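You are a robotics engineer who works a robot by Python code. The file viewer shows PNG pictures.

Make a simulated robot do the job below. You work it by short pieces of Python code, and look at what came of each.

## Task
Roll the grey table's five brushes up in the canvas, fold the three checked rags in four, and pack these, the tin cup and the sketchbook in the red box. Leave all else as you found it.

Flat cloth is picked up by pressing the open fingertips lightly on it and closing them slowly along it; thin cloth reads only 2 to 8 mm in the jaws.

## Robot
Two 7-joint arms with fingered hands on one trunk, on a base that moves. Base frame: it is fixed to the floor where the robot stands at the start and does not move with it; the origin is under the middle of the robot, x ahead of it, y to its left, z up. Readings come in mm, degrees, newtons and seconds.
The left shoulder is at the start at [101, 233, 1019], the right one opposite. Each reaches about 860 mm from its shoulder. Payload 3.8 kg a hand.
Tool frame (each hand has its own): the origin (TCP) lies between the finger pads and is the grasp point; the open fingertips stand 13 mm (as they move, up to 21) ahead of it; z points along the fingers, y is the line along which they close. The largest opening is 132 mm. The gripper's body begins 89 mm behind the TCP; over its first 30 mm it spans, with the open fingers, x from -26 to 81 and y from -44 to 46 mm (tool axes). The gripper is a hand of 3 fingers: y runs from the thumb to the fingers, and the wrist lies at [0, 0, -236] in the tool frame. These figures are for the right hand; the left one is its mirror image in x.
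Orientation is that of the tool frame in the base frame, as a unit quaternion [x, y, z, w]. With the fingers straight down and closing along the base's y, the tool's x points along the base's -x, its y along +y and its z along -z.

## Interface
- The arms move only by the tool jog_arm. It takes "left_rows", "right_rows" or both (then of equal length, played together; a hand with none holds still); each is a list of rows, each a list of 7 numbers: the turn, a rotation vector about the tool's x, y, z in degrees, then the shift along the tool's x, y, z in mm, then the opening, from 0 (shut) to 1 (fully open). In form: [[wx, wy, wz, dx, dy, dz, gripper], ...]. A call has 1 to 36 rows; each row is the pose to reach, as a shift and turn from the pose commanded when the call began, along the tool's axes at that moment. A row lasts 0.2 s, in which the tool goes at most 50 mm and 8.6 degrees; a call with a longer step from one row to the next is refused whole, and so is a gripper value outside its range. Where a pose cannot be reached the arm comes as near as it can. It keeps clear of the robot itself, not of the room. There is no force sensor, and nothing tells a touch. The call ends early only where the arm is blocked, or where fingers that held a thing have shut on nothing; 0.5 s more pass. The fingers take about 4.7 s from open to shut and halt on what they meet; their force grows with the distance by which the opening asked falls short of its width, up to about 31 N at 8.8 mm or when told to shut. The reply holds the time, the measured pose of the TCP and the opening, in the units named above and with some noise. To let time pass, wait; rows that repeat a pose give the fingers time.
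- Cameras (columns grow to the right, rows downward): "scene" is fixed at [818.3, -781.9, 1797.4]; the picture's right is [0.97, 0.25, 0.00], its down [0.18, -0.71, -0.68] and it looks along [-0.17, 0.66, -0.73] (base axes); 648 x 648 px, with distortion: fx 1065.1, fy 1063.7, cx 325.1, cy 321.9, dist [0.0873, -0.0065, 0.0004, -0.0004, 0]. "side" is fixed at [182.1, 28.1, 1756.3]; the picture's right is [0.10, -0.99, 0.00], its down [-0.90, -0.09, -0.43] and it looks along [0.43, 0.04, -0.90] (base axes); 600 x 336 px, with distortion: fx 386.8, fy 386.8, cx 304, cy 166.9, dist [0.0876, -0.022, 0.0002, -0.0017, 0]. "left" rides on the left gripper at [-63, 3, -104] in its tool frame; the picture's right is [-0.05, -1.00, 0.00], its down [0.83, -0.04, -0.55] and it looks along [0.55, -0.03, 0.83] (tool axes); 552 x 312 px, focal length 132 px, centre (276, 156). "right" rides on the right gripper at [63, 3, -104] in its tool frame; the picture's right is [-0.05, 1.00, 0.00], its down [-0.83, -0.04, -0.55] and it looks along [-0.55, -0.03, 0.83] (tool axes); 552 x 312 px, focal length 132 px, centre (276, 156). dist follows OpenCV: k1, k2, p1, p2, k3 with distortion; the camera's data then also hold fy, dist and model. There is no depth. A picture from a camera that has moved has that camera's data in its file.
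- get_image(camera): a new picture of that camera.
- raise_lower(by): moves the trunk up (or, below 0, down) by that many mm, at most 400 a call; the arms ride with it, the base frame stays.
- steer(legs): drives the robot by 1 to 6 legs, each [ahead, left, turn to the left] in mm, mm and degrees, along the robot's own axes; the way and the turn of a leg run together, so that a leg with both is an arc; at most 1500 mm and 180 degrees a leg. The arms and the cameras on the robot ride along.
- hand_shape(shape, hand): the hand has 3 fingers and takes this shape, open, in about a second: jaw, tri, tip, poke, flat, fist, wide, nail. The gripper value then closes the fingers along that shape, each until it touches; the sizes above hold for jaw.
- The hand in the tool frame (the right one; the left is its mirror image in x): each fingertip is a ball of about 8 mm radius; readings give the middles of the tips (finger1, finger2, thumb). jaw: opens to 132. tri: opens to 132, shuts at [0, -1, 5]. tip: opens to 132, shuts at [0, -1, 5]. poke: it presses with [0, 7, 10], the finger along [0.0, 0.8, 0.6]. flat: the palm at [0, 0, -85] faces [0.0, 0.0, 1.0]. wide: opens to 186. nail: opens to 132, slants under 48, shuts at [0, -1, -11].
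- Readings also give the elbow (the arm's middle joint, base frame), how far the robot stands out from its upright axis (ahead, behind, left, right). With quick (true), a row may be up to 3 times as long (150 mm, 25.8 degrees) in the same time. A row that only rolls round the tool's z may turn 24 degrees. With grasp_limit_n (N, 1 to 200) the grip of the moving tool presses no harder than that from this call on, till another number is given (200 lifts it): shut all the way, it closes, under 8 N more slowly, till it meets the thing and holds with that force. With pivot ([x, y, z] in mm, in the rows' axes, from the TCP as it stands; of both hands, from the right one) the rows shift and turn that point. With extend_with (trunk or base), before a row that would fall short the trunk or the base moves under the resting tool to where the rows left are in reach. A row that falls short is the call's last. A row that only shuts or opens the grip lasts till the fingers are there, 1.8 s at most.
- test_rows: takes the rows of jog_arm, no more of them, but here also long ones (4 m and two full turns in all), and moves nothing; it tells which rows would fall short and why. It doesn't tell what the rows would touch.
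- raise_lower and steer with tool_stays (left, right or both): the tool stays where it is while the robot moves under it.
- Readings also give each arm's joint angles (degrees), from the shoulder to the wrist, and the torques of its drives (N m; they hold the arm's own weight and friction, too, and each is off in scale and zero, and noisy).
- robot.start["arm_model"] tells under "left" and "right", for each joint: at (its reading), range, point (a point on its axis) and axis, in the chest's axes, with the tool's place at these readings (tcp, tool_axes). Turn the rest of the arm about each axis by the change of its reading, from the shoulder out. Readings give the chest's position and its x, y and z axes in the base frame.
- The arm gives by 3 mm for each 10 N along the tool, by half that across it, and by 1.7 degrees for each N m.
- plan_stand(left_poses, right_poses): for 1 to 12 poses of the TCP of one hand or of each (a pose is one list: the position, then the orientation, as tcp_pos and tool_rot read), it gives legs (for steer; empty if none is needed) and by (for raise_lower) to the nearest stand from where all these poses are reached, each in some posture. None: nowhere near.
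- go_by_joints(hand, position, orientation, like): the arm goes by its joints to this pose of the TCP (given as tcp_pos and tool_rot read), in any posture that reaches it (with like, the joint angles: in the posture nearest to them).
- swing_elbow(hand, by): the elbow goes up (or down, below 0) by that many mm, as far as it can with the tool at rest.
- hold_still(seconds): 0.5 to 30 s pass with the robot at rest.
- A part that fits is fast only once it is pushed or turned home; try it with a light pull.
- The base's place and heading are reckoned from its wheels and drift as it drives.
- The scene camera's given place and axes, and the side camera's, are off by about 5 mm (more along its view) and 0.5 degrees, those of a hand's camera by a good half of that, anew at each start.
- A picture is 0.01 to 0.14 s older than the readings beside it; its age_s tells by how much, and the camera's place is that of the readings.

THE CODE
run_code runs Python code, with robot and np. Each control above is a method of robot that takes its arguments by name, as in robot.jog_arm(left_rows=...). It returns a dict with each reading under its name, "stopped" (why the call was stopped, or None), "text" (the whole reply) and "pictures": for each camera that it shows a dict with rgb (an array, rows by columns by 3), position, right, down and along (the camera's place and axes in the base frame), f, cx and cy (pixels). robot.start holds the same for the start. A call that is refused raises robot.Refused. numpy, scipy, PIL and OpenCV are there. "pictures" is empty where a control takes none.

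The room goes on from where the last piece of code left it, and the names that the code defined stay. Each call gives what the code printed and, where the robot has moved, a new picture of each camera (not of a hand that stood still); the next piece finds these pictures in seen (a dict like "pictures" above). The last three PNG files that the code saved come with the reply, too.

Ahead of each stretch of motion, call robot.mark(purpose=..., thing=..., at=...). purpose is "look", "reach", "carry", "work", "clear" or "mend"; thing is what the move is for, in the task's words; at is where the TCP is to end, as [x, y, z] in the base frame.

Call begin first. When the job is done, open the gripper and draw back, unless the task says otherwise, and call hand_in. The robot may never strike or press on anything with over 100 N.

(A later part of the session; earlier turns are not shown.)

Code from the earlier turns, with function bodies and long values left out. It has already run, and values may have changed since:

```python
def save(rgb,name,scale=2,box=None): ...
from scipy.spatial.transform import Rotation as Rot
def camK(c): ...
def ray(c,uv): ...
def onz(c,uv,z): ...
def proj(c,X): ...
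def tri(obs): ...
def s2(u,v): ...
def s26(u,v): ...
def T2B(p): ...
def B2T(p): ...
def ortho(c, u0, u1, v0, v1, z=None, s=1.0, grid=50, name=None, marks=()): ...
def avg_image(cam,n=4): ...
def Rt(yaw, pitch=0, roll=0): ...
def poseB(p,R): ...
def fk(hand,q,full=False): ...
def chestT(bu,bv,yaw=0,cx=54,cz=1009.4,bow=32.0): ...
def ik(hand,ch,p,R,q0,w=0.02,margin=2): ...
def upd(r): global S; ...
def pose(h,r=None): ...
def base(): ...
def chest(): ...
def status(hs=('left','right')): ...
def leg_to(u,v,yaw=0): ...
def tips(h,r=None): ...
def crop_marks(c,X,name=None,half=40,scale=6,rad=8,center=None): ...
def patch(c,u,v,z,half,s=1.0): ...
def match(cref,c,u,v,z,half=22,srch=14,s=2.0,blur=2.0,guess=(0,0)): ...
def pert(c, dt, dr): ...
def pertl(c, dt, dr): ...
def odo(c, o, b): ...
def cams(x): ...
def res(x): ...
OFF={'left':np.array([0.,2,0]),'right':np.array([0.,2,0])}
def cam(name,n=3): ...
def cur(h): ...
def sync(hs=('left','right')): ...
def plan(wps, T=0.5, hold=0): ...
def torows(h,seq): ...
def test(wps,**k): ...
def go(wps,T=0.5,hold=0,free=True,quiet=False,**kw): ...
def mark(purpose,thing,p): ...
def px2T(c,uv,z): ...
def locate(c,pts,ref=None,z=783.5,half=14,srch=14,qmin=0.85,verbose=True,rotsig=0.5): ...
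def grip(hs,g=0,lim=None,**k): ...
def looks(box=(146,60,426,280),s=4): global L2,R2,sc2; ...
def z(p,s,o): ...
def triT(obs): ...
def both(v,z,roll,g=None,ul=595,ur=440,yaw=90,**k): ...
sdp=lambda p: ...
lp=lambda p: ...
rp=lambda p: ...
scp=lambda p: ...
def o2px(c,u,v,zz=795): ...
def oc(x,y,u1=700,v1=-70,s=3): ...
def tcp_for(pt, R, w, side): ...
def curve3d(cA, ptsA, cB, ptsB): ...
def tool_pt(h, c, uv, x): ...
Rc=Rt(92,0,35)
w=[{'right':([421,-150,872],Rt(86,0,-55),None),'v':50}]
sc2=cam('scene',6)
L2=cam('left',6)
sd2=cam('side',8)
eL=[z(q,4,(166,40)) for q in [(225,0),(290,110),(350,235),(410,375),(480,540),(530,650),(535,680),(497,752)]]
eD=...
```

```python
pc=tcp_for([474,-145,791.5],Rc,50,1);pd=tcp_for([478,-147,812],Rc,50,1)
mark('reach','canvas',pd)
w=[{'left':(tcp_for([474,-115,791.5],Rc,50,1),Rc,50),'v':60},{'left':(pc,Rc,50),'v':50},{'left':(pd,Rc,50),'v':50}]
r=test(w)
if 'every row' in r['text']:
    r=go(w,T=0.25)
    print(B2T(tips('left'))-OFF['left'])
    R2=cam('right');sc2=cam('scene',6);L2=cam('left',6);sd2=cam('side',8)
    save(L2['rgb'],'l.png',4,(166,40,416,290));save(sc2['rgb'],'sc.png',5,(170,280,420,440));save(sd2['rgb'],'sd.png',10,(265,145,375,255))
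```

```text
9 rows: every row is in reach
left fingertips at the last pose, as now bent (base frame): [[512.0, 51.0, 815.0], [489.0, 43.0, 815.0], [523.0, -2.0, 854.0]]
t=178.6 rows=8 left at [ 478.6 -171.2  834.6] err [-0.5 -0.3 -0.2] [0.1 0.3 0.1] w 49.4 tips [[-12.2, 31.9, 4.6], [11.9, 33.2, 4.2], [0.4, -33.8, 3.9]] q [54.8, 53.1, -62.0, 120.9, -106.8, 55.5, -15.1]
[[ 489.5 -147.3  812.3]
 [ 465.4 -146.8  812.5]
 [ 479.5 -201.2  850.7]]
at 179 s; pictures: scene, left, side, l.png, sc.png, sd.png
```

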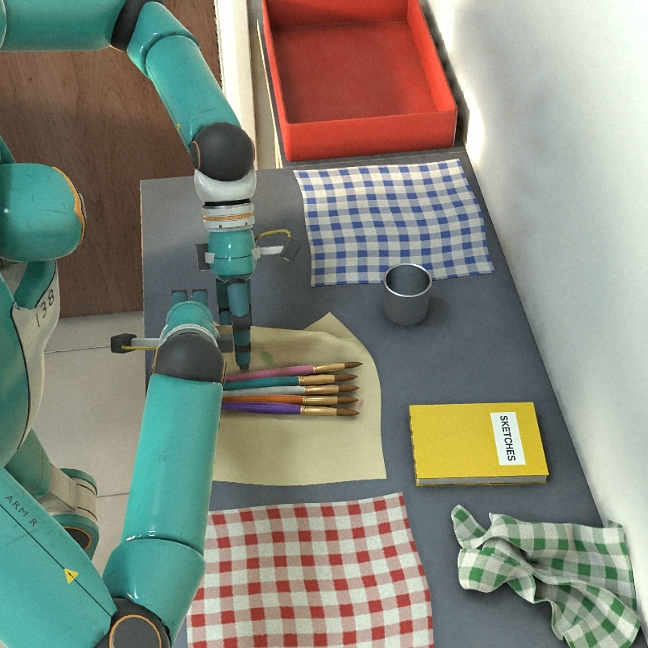

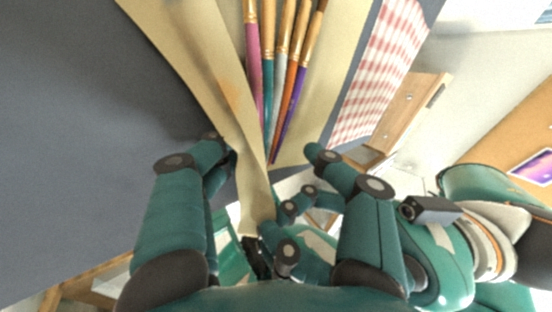

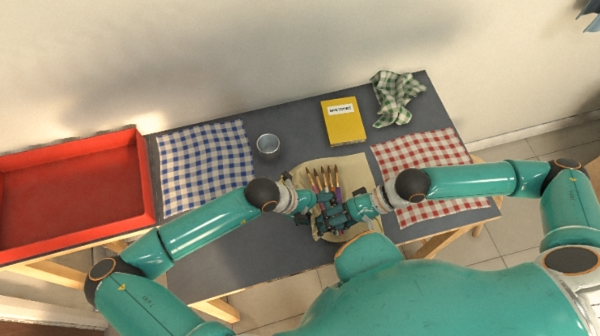

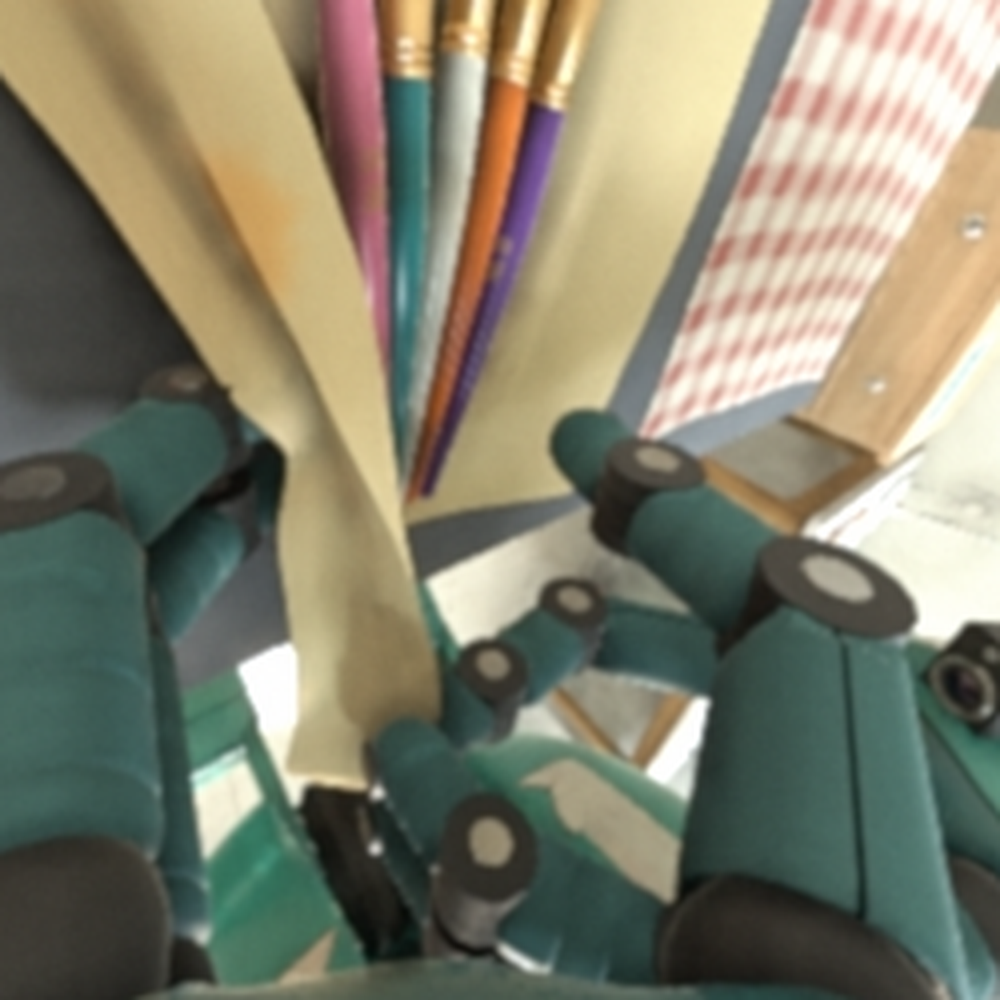

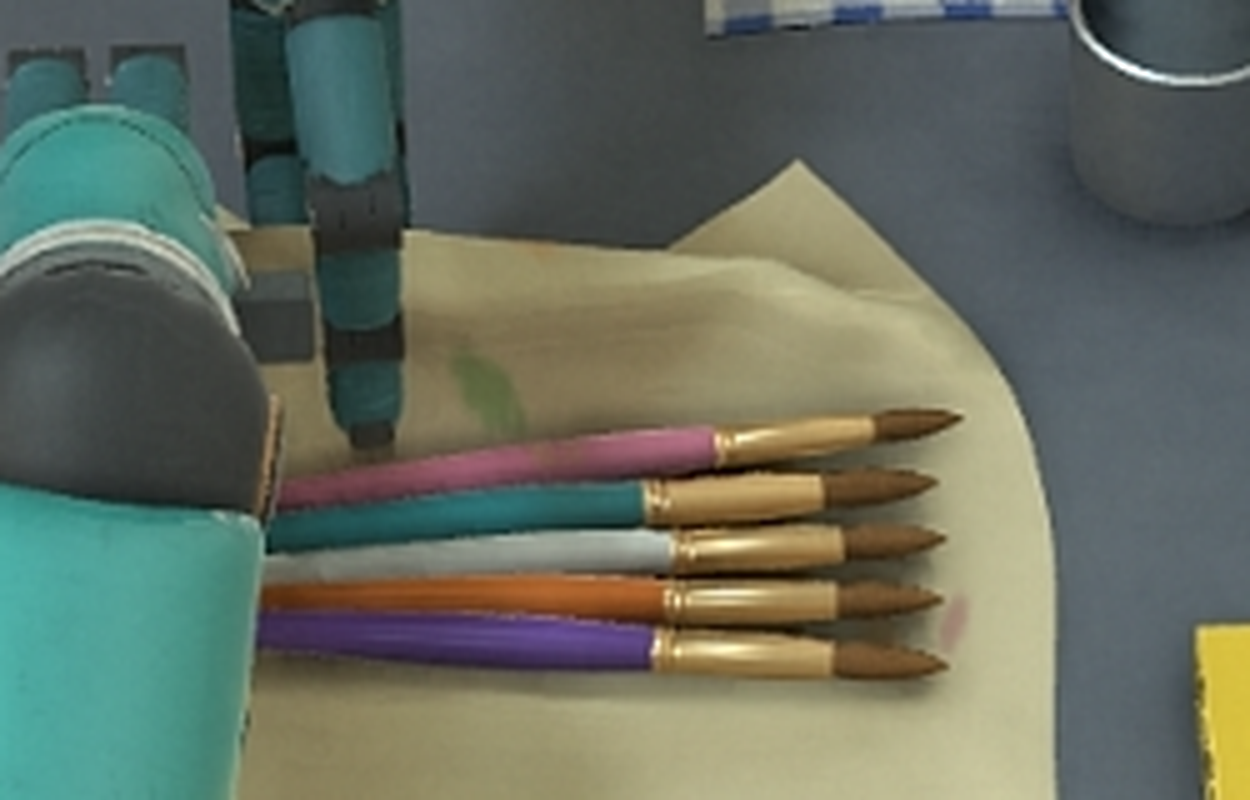

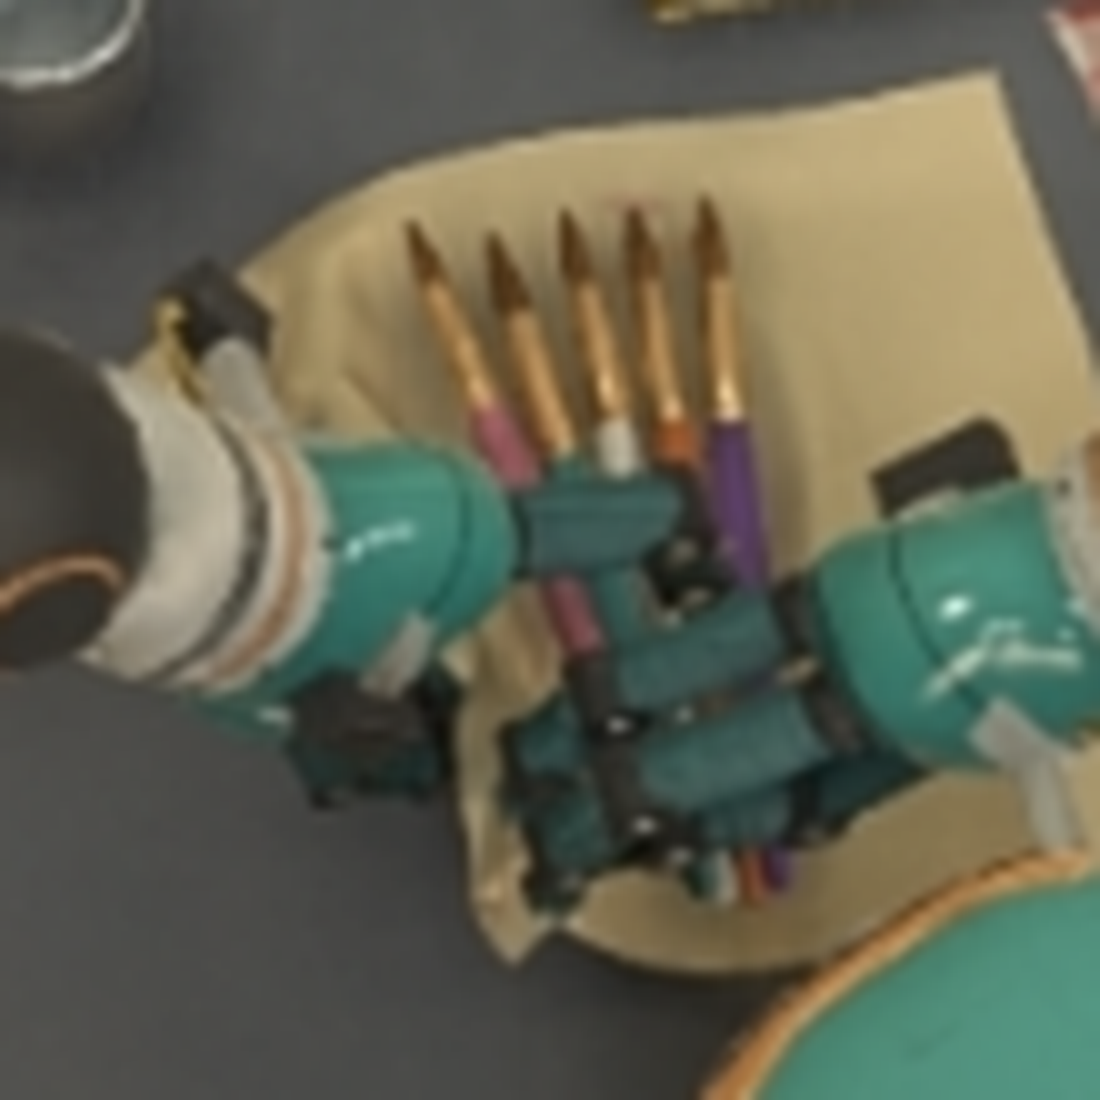

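```python
pe=tcp_for([530,-146,822],Rc,50,1);pf=tcp_for([585,-142,834],Rt(92,0,32),44,1)
mark('reach','canvas',pf)
w=[{'left':(pe,Rc,50),'right':([422,-152,862],None,None),'v':50},{'left':(pf,Rt(92,0,32),44),'right':([423,-154,856],None,None),'v':50}]
r=test(w)
if 'every row' in r['text']:
    r=go(w,T=0.3)
    print(B2T(tips('left'))-OFF['left'])
    R2=cam('right');sc2=cam('scene',6);L2=cam('left',6);sd2=cam('side',8)
    save(L2['rgb'],'l.png',4,(166,40,416,290));save(sc2['rgb'],'sc.png',5,(170,280,420,440));save(sd2['rgb'],'sd.png',10,(265,145,375,255))
```

```text
14 rows: every row is in reach
left fingertips at the last pose, as now bent (base frame): [[608.0, 99.0, 835.0], [586.0, 90.0, 835.0], [620.0, 43.0, 872.0]]
right fingertips at the last pose, as now bent (base frame): [[436.0, 21.0, 860.0], [459.0, 29.0, 859.0], [450.0, 15.0, 850.0]]
t=181.7 rows=13 left at [ 585.6 -164.7  854.1] err [-0.4 -0.2  0.1] [-0.3  0.1 -0. ] w 45.2 tips [[-12.1, 30.1, 4.9], [11.9, 30.0, 5.3], [-0.6, -30.7, 4.0]] q [63.9, 47.7, -59.5, 99.2, -93.0, 61.4, -31.0]
t=181.7 rows=13 right at [ 422.5 -154.1  856.6] err [-0.5 -0.1  0.6] [ 0.1  0.2 -0. ] w 4.9 tips [[12.3, 6.8, 3.5], [-12.1, 6.8, 3.9], [-0.5, -6.4, 0.7]] q [46.3, 49.4, -64.3, 125.7, 67.7, -36.9, -14.0]
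[[ 596.6 -141.6  833.6]
 [ 572.6 -142.6  833.9]
 [ 587.3 -192.8  867.1]]
at 182 s; pictures: scene, right, left, side, l.png, sc.png, sd.png
```

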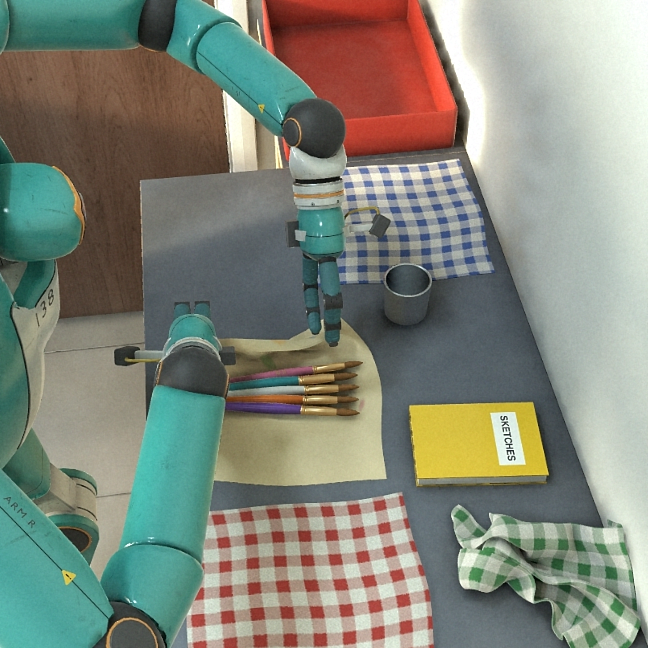

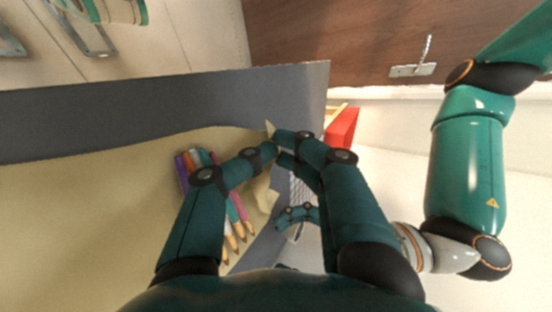

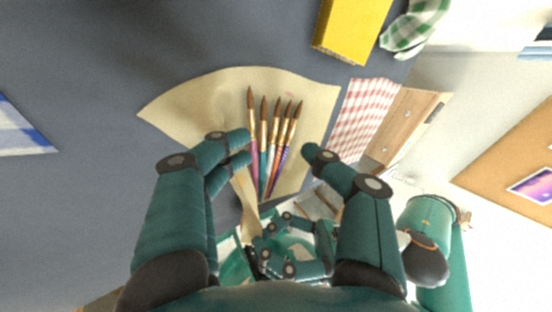

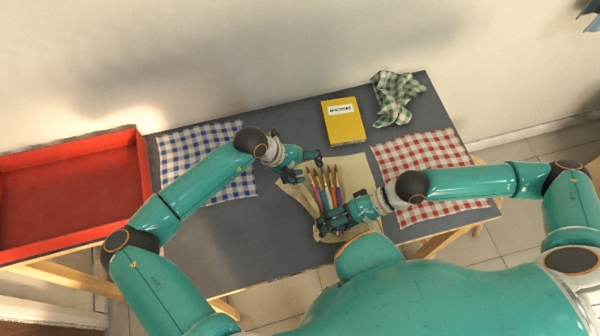

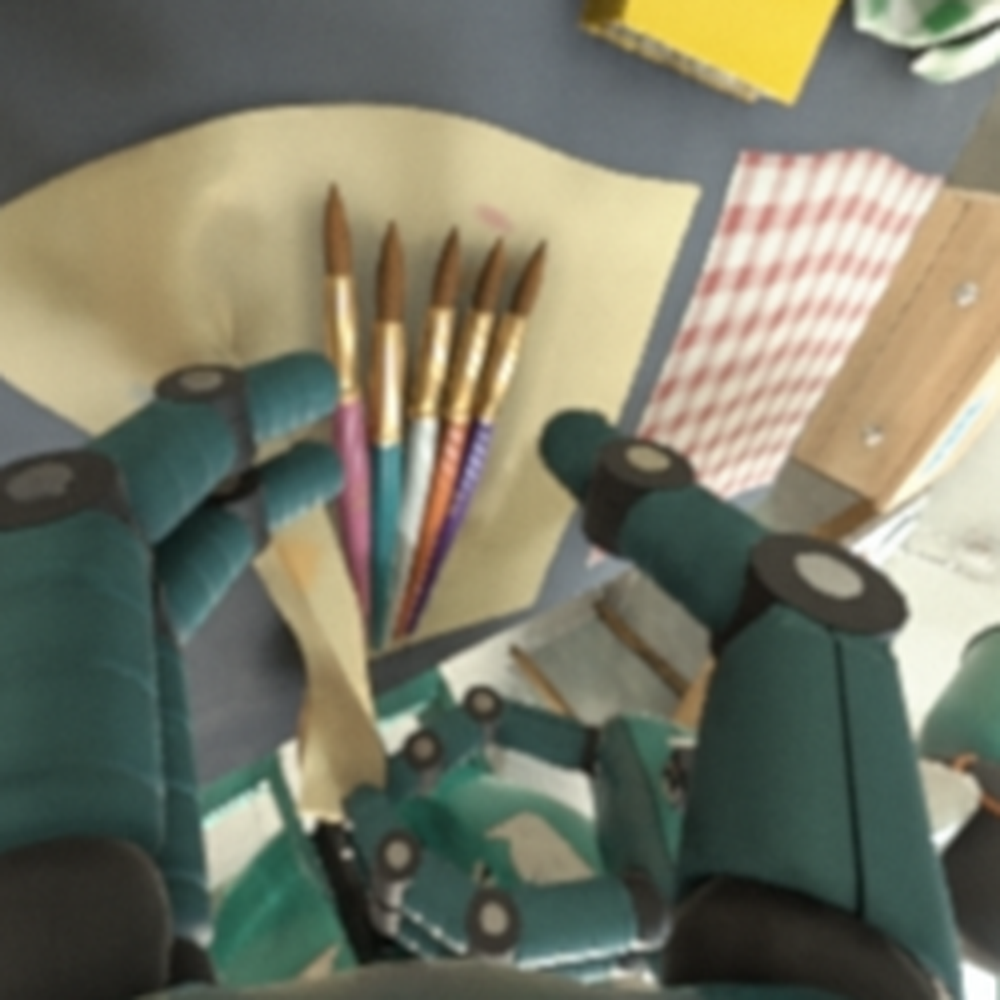

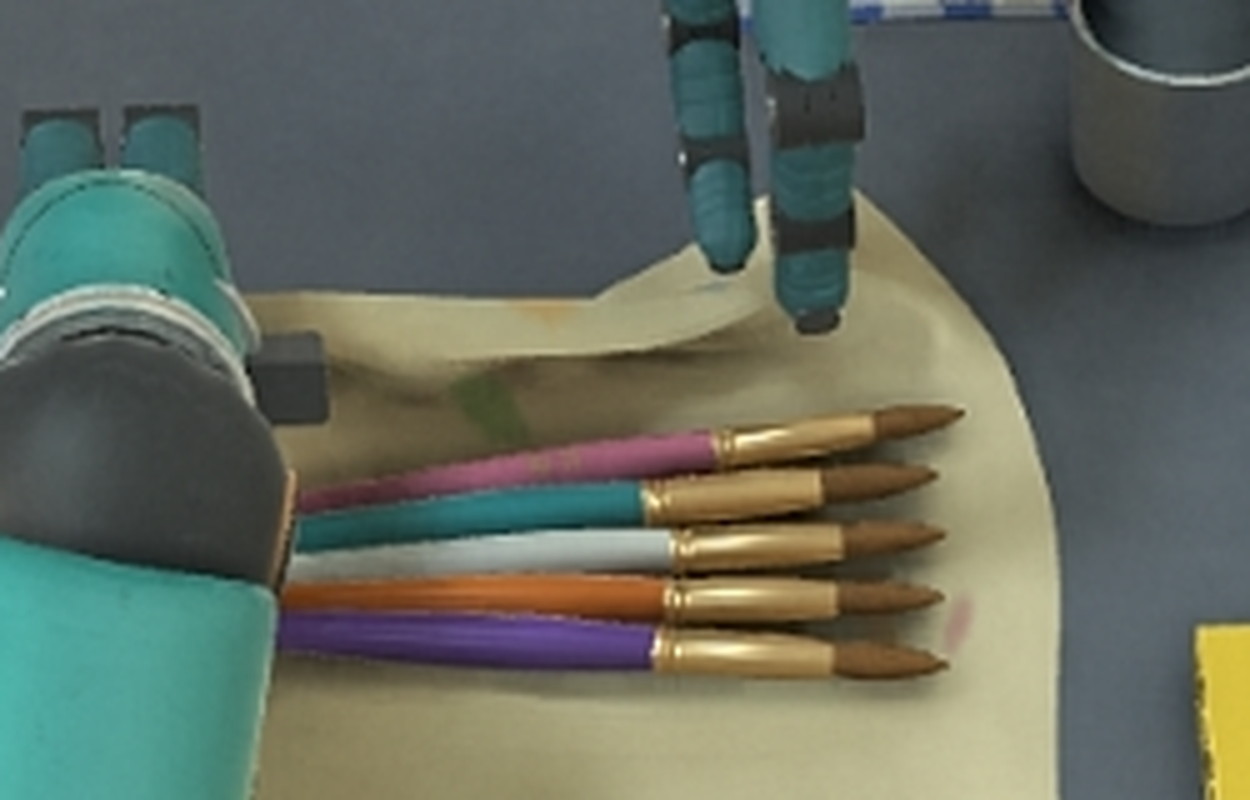

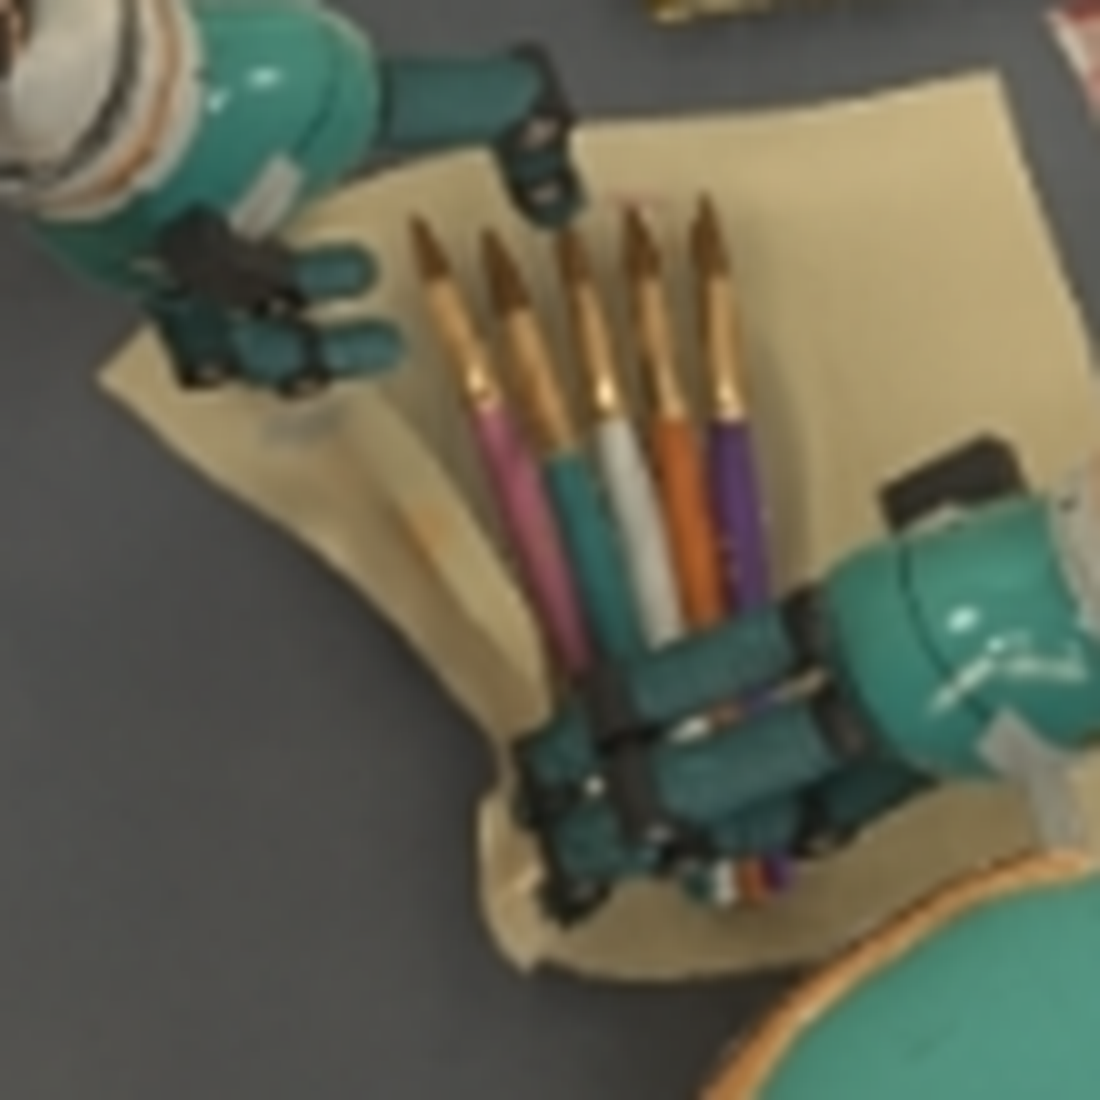

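```python
def Rl(yaw,lean):
    # tool z down, y at yaw; then lean about the tool's own x so that the wrist goes toward the fingers' side (lean>0) or the thumb's (lean<0)
    R=Rt(yaw);y=R[:,1];ax=np.cross([0,0,1.],y)
    return Rot.from_rotvec(ax*np.radians(lean)).as_matrix()@R
Rc=Rl(100,52);print(np.abs(Rl(90,35)-Rt(90,0,35)).max())
P=lambda pt,R=Rc,g=60:(tcp_for(pt,R,g,1),R,g)
mark('mend','canvas',P([476,-147,792])[0])
w=[{'left':P([520,-100,822],Rl(97,45),55),'right':([422,-152,865],None,None)},{'left':P([470,-102,795]),'right':([422,-150,873],None,None),'v':120},{'left':P([472,-118,792]),'v':60},{'left':P([476,-147,792]),'v':50}]
r=test(w)
if 'every row' in r['text']:
    r=go(w,T=0.3)
    print(B2T(tips('left'))-OFF['left'])
    R2=cam('right');sc2=cam('scene',6);L2=cam('left',6);sd2=cam('side',8)
    save(L2['rgb'],'l.png',4,(166,40,416,290));save(sc2['rgb'],'sc.png',5,(170,280,420,440));save(sd2['rgb'],'sd.png',10,(265,145,375,255))
```

```text
3.51214273421827e-17
11 rows: every row is in reach
left fingertips at the last pose, as now bent (base frame): [[511.0, 49.0, 801.0], [491.0, 36.0, 801.0], [521.0, 12.0, 850.0]]
right fingertips at the last pose, as now bent (base frame): [[434.0, 24.0, 877.0], [457.0, 32.0, 875.0], [448.0, 19.0, 867.0]]
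t=183.9 rows=10 left at [ 479.4 -166.   824.6] err [ 0.  -0.1 -0.2] [-0.1  0.   0.1] w 59.3 tips [[-12.4, 38.2, 5.0], [11.4, 37.7, 4.0], [0.2, -38.5, 3.7]] q [37.3, 56.6, -55.1, 121.9, -109.4, 35.8, -22.4]
t=183.9 rows=10 right at [ 421.7 -149.5  872.4] err [-0.3  0.5 -0.6] [ 0.1  0.1 -0. ] w 4.9 tips [[12.3, 6.8, 3.5], [-12.1, 6.8, 3.9], [-0.5, -6.4, 0.7]] q [47.6, 49.1, -63.0, 127.6, 66.9, -38.9, -10.8]
[[ 488.2 -144.7  791.4]
 [ 464.7 -148.3  792.4]
 [ 483.8 -192.2  852.7]]
at 184 s; pictures: scene, right, left, side, l.png, sc.png, sd.png
```

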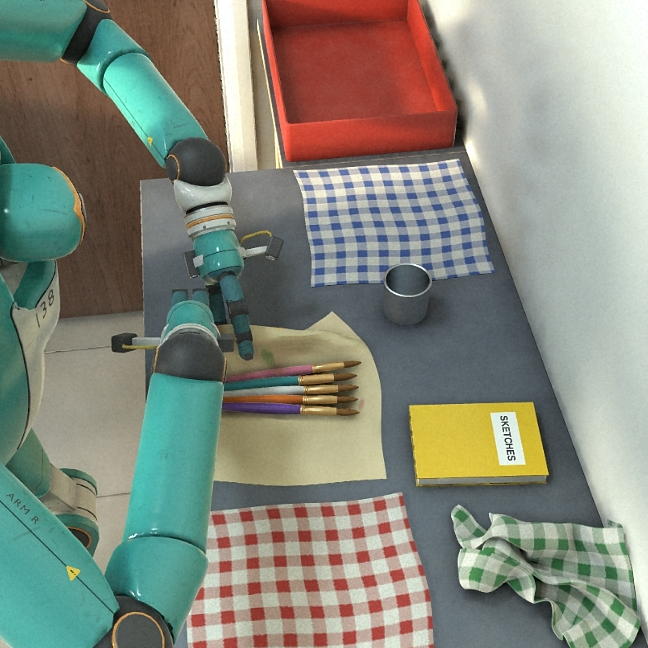

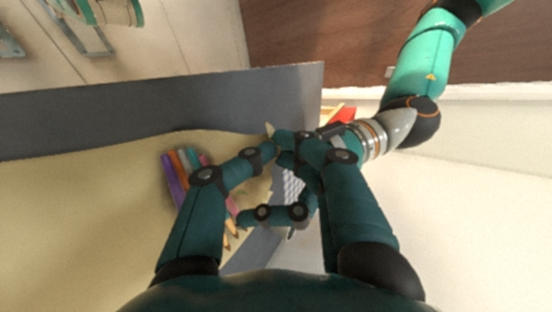

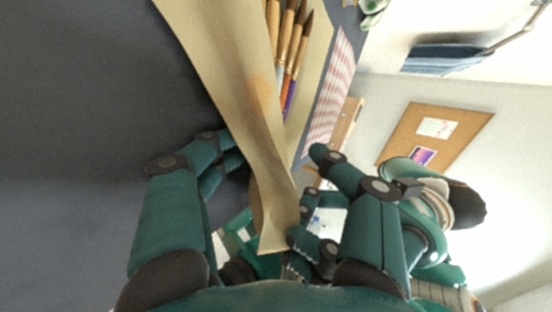

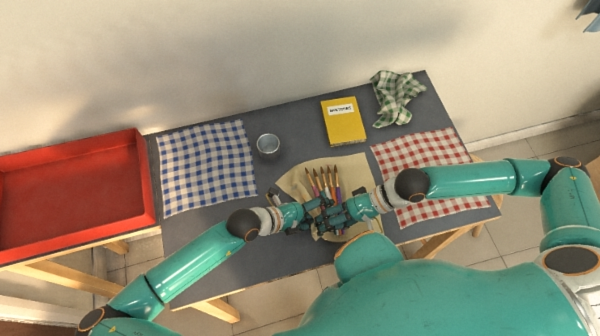

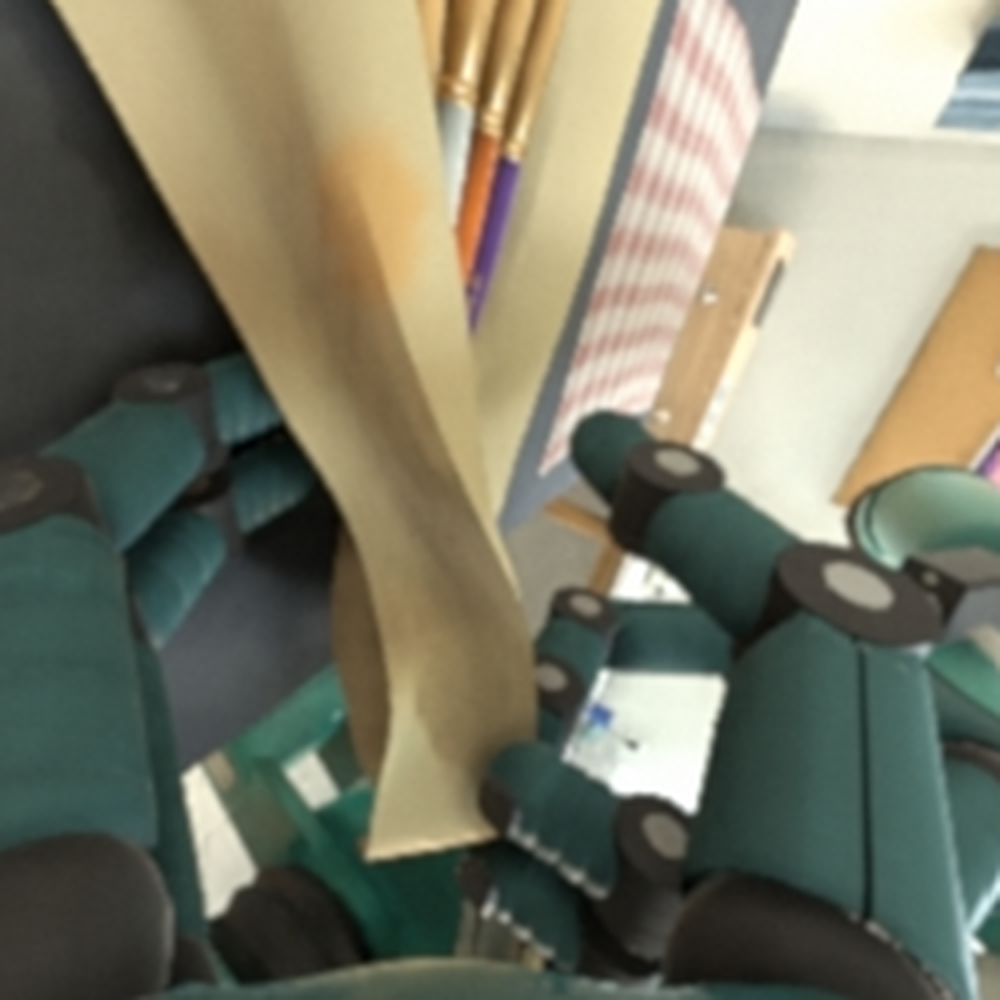

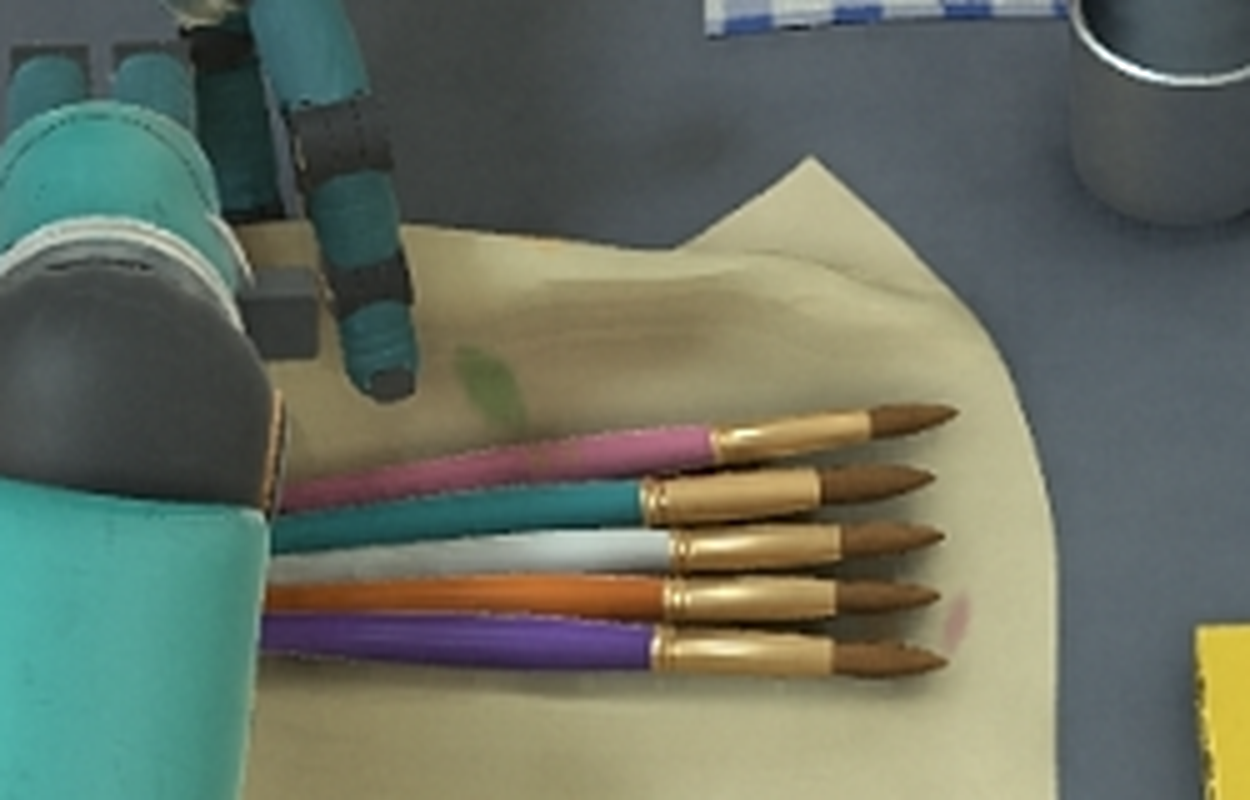

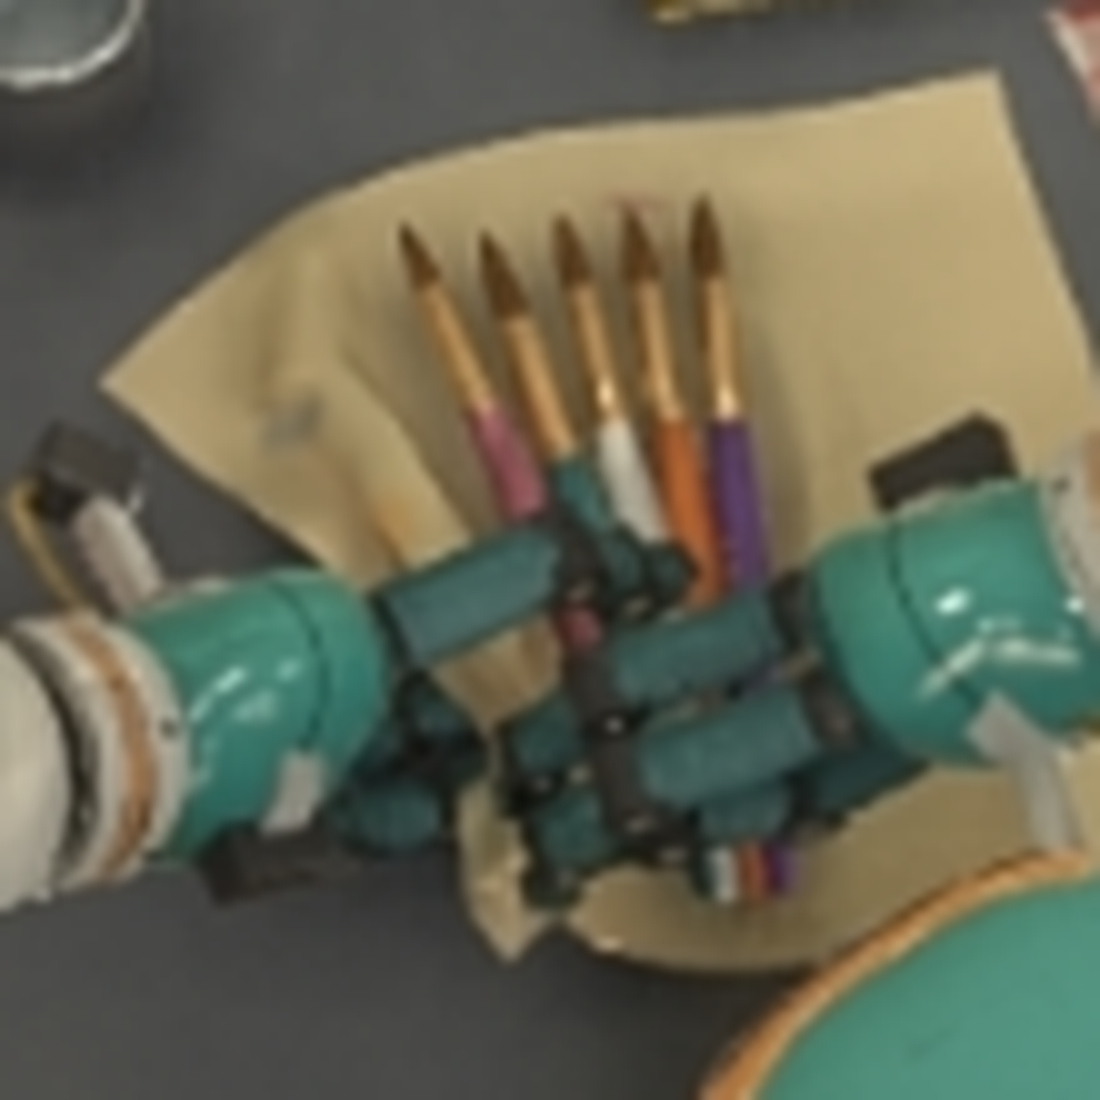

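```python
Rd=Rl(106,52)
mark('reach','canvas',P([560,-143,792],Rd)[0])
w=[{'left':P([480,-158,792]),'right':([422,-138,868],None,None),'v':45},{'left':P([520,-155,792]),'right':([423,-136,860],None,None),'v':45},{'left':P([558,-144,792],Rd),'right':([424,-136,856],None,None),'v':45}]
r=test(w)
if 'every row' in r['text']:
    r=go(w,T=0.3)
    print(B2T(tips('left'))-OFF['left'])
    R2=cam('right');sc2=cam('scene',6);L2=cam('left',6);sd2=cam('side',8)
    save(L2['rgb'],'l.png',4,(166,40,416,290));save(sc2['rgb'],'sc.png',5,(170,280,420,440));save(sd2['rgb'],'sd.png',10,(265,145,375,255))
```

```text
13 rows: every row is in reach
left fingertips at the last pose, as now bent (base frame): [[583.0, 88.0, 795.0], [564.0, 73.0, 795.0], [602.0, 44.0, 855.0]]
right fingertips at the last pose, as now bent (base frame): [[431.0, 38.0, 860.0], [453.0, 46.0, 859.0], [445.0, 32.0, 850.0]]
t=186.8 rows=12 left at [ 563.7 -162.8  824.9] err [ 0.4 -0.3  0.1] [-0.1  0.1 -0.1] w 59.3 tips [[-12.4, 38.2, 5.0], [11.4, 37.7, 4.0], [0.2, -38.5, 3.7]] q [43.2, 52.3, -53.3, 109.1, -102.6, 36.3, -25.8]
t=186.8 rows=12 right at [ 423.7 -135.9  856.1] err [-0.3  0.1  0.1] [ 0.   0.1 -0. ] w 4.9 tips [[12.3, 6.8, 3.5], [-12.1, 6.8, 3.9], [-0.5, -6.4, 0.7]] q [47.1, 45.9, -64.4, 124.5, 64.8, -38.5, -11.2]
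[[ 570.3 -140.7  791.7]
 [ 547.3 -146.7  792.7]
 [ 570.9 -188.4  853. ]]
at 187 s; pictures: scene, right, left, side, l.png, sc.png, sd.png
```

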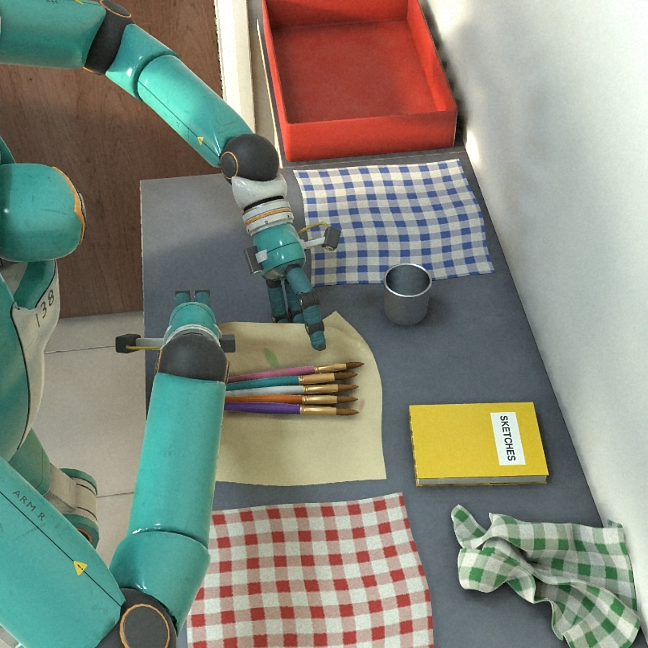

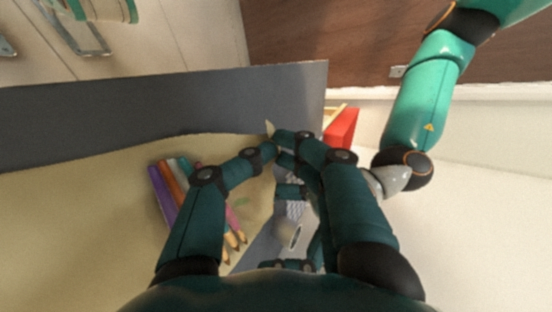

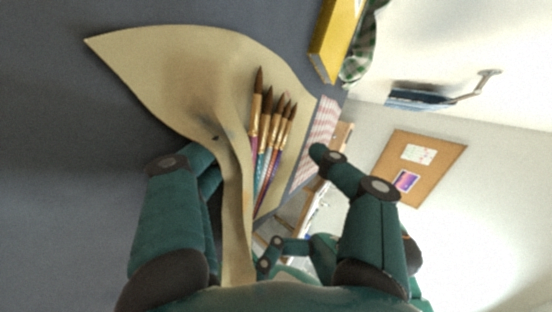

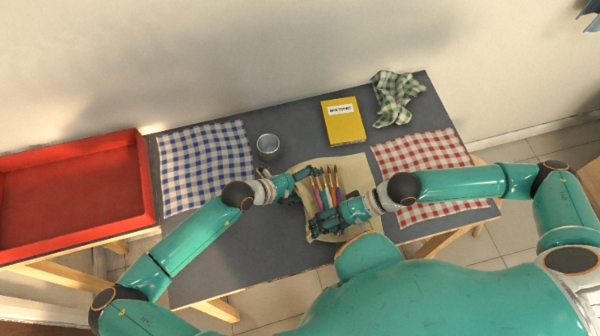

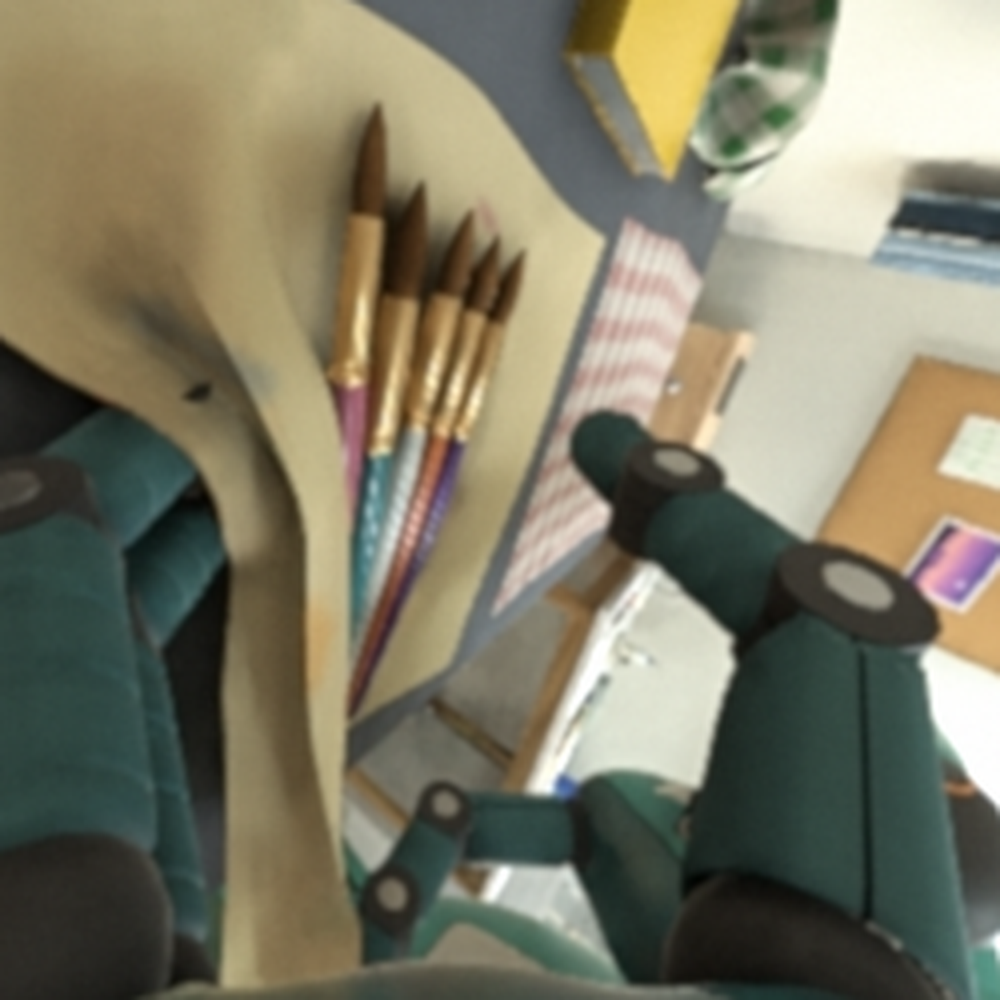

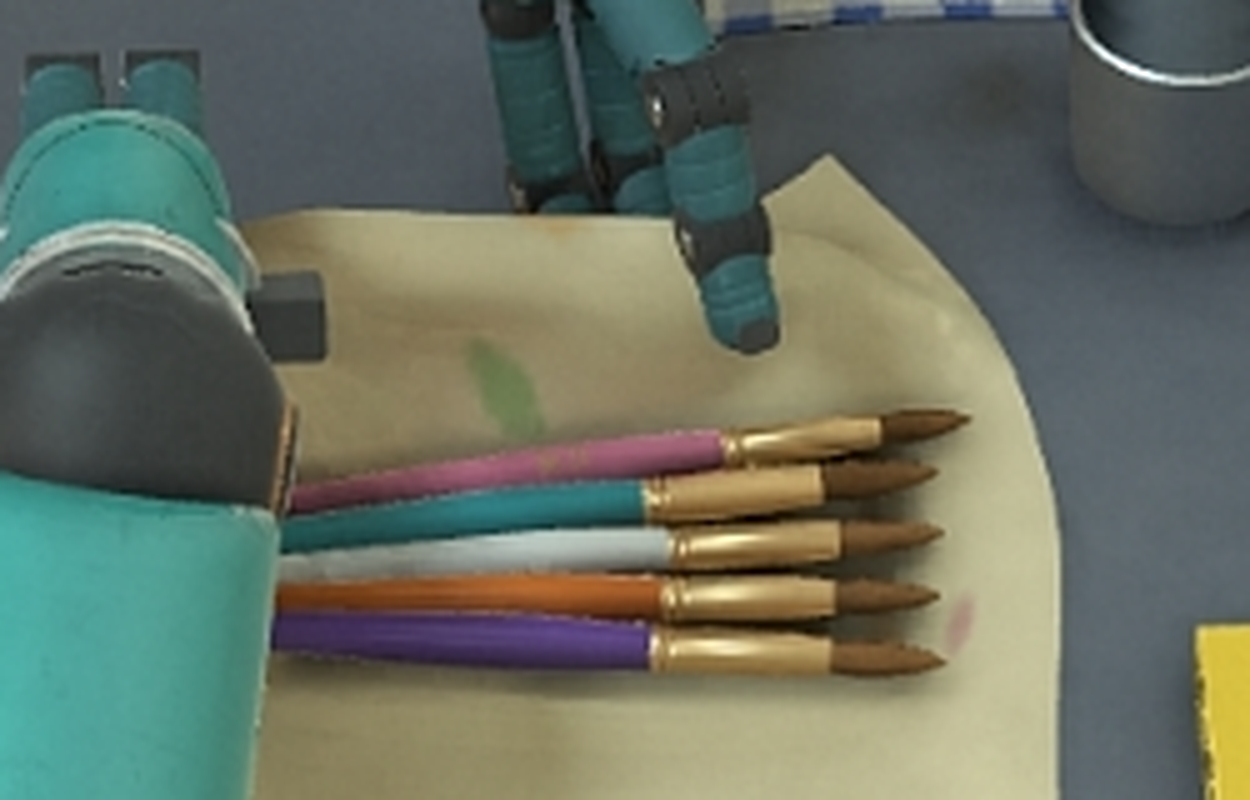

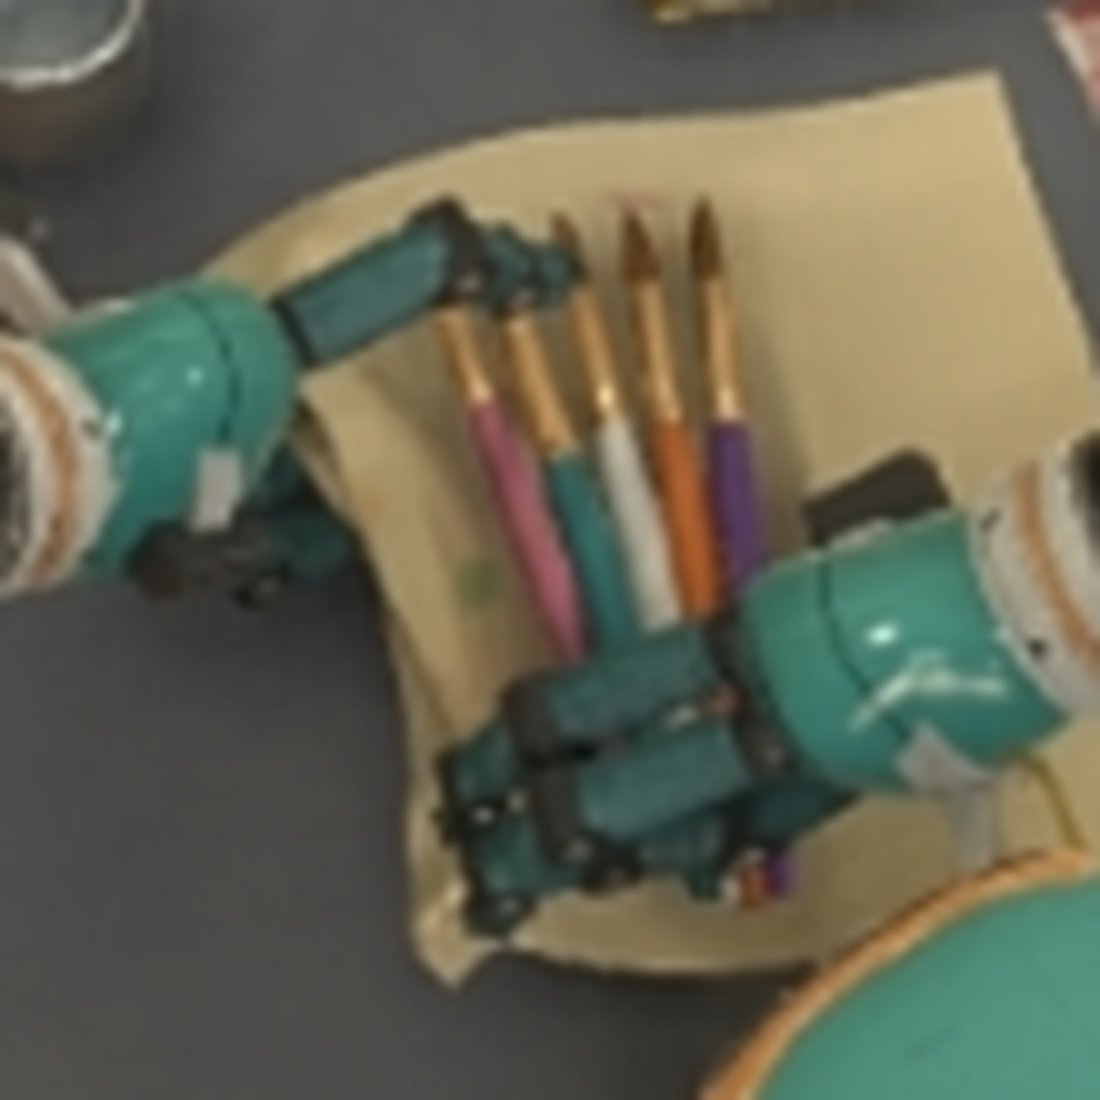

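```python
Re=Rl(106,50)
mark('reach','canvas',P([592,-113,792],Re,48)[0])
w=[{'left':P([578,-132,792],Rl(106,51),54),'v':45},{'left':P([592,-113,792.5],Re,46),'v':45}]
r=test(w)
if 'every row' in r['text']:
    r=go(w,T=0.3)
    print(B2T(tips('left'))-OFF['left'])
    R2=cam('right');sc2=cam('scene',6);L2=cam('left',6);sd2=cam('side',8)
    save(L2['rgb'],'l.png',4,(146,20,396,270));save(sc2['rgb'],'sc.png',5,(170,280,420,440));save(sd2['rgb'],'sd.png',10,(255,145,365,255))
```

```text
8 rows: every row is in reach
left fingertips at the last pose, as now bent (base frame): [[600.0, 133.0, 790.0], [581.0, 118.0, 790.0], [620.0, 88.0, 849.0]]
t=188.5 rows=7 left at [ 596.8 -128.4  818.7] err [ 0.4 -0.1 -0.5] [-0.  -0.1 -0.1] w 45.8 tips [[-11.7, 31.0, 5.5], [11.6, 31.5, 4.7], [-1.2, -32.1, 4.6]] q [45.3, 54.0, -52.9, 101.9, -91.7, 38.1, -36.8]
[[ 603.7 -110.1  791.4]
 [ 581.1 -115.6  791.5]
 [ 604.5 -151.3  840.4]]
at 189 s; pictures: scene, left, side, l.png, sc.png, sd.png
```

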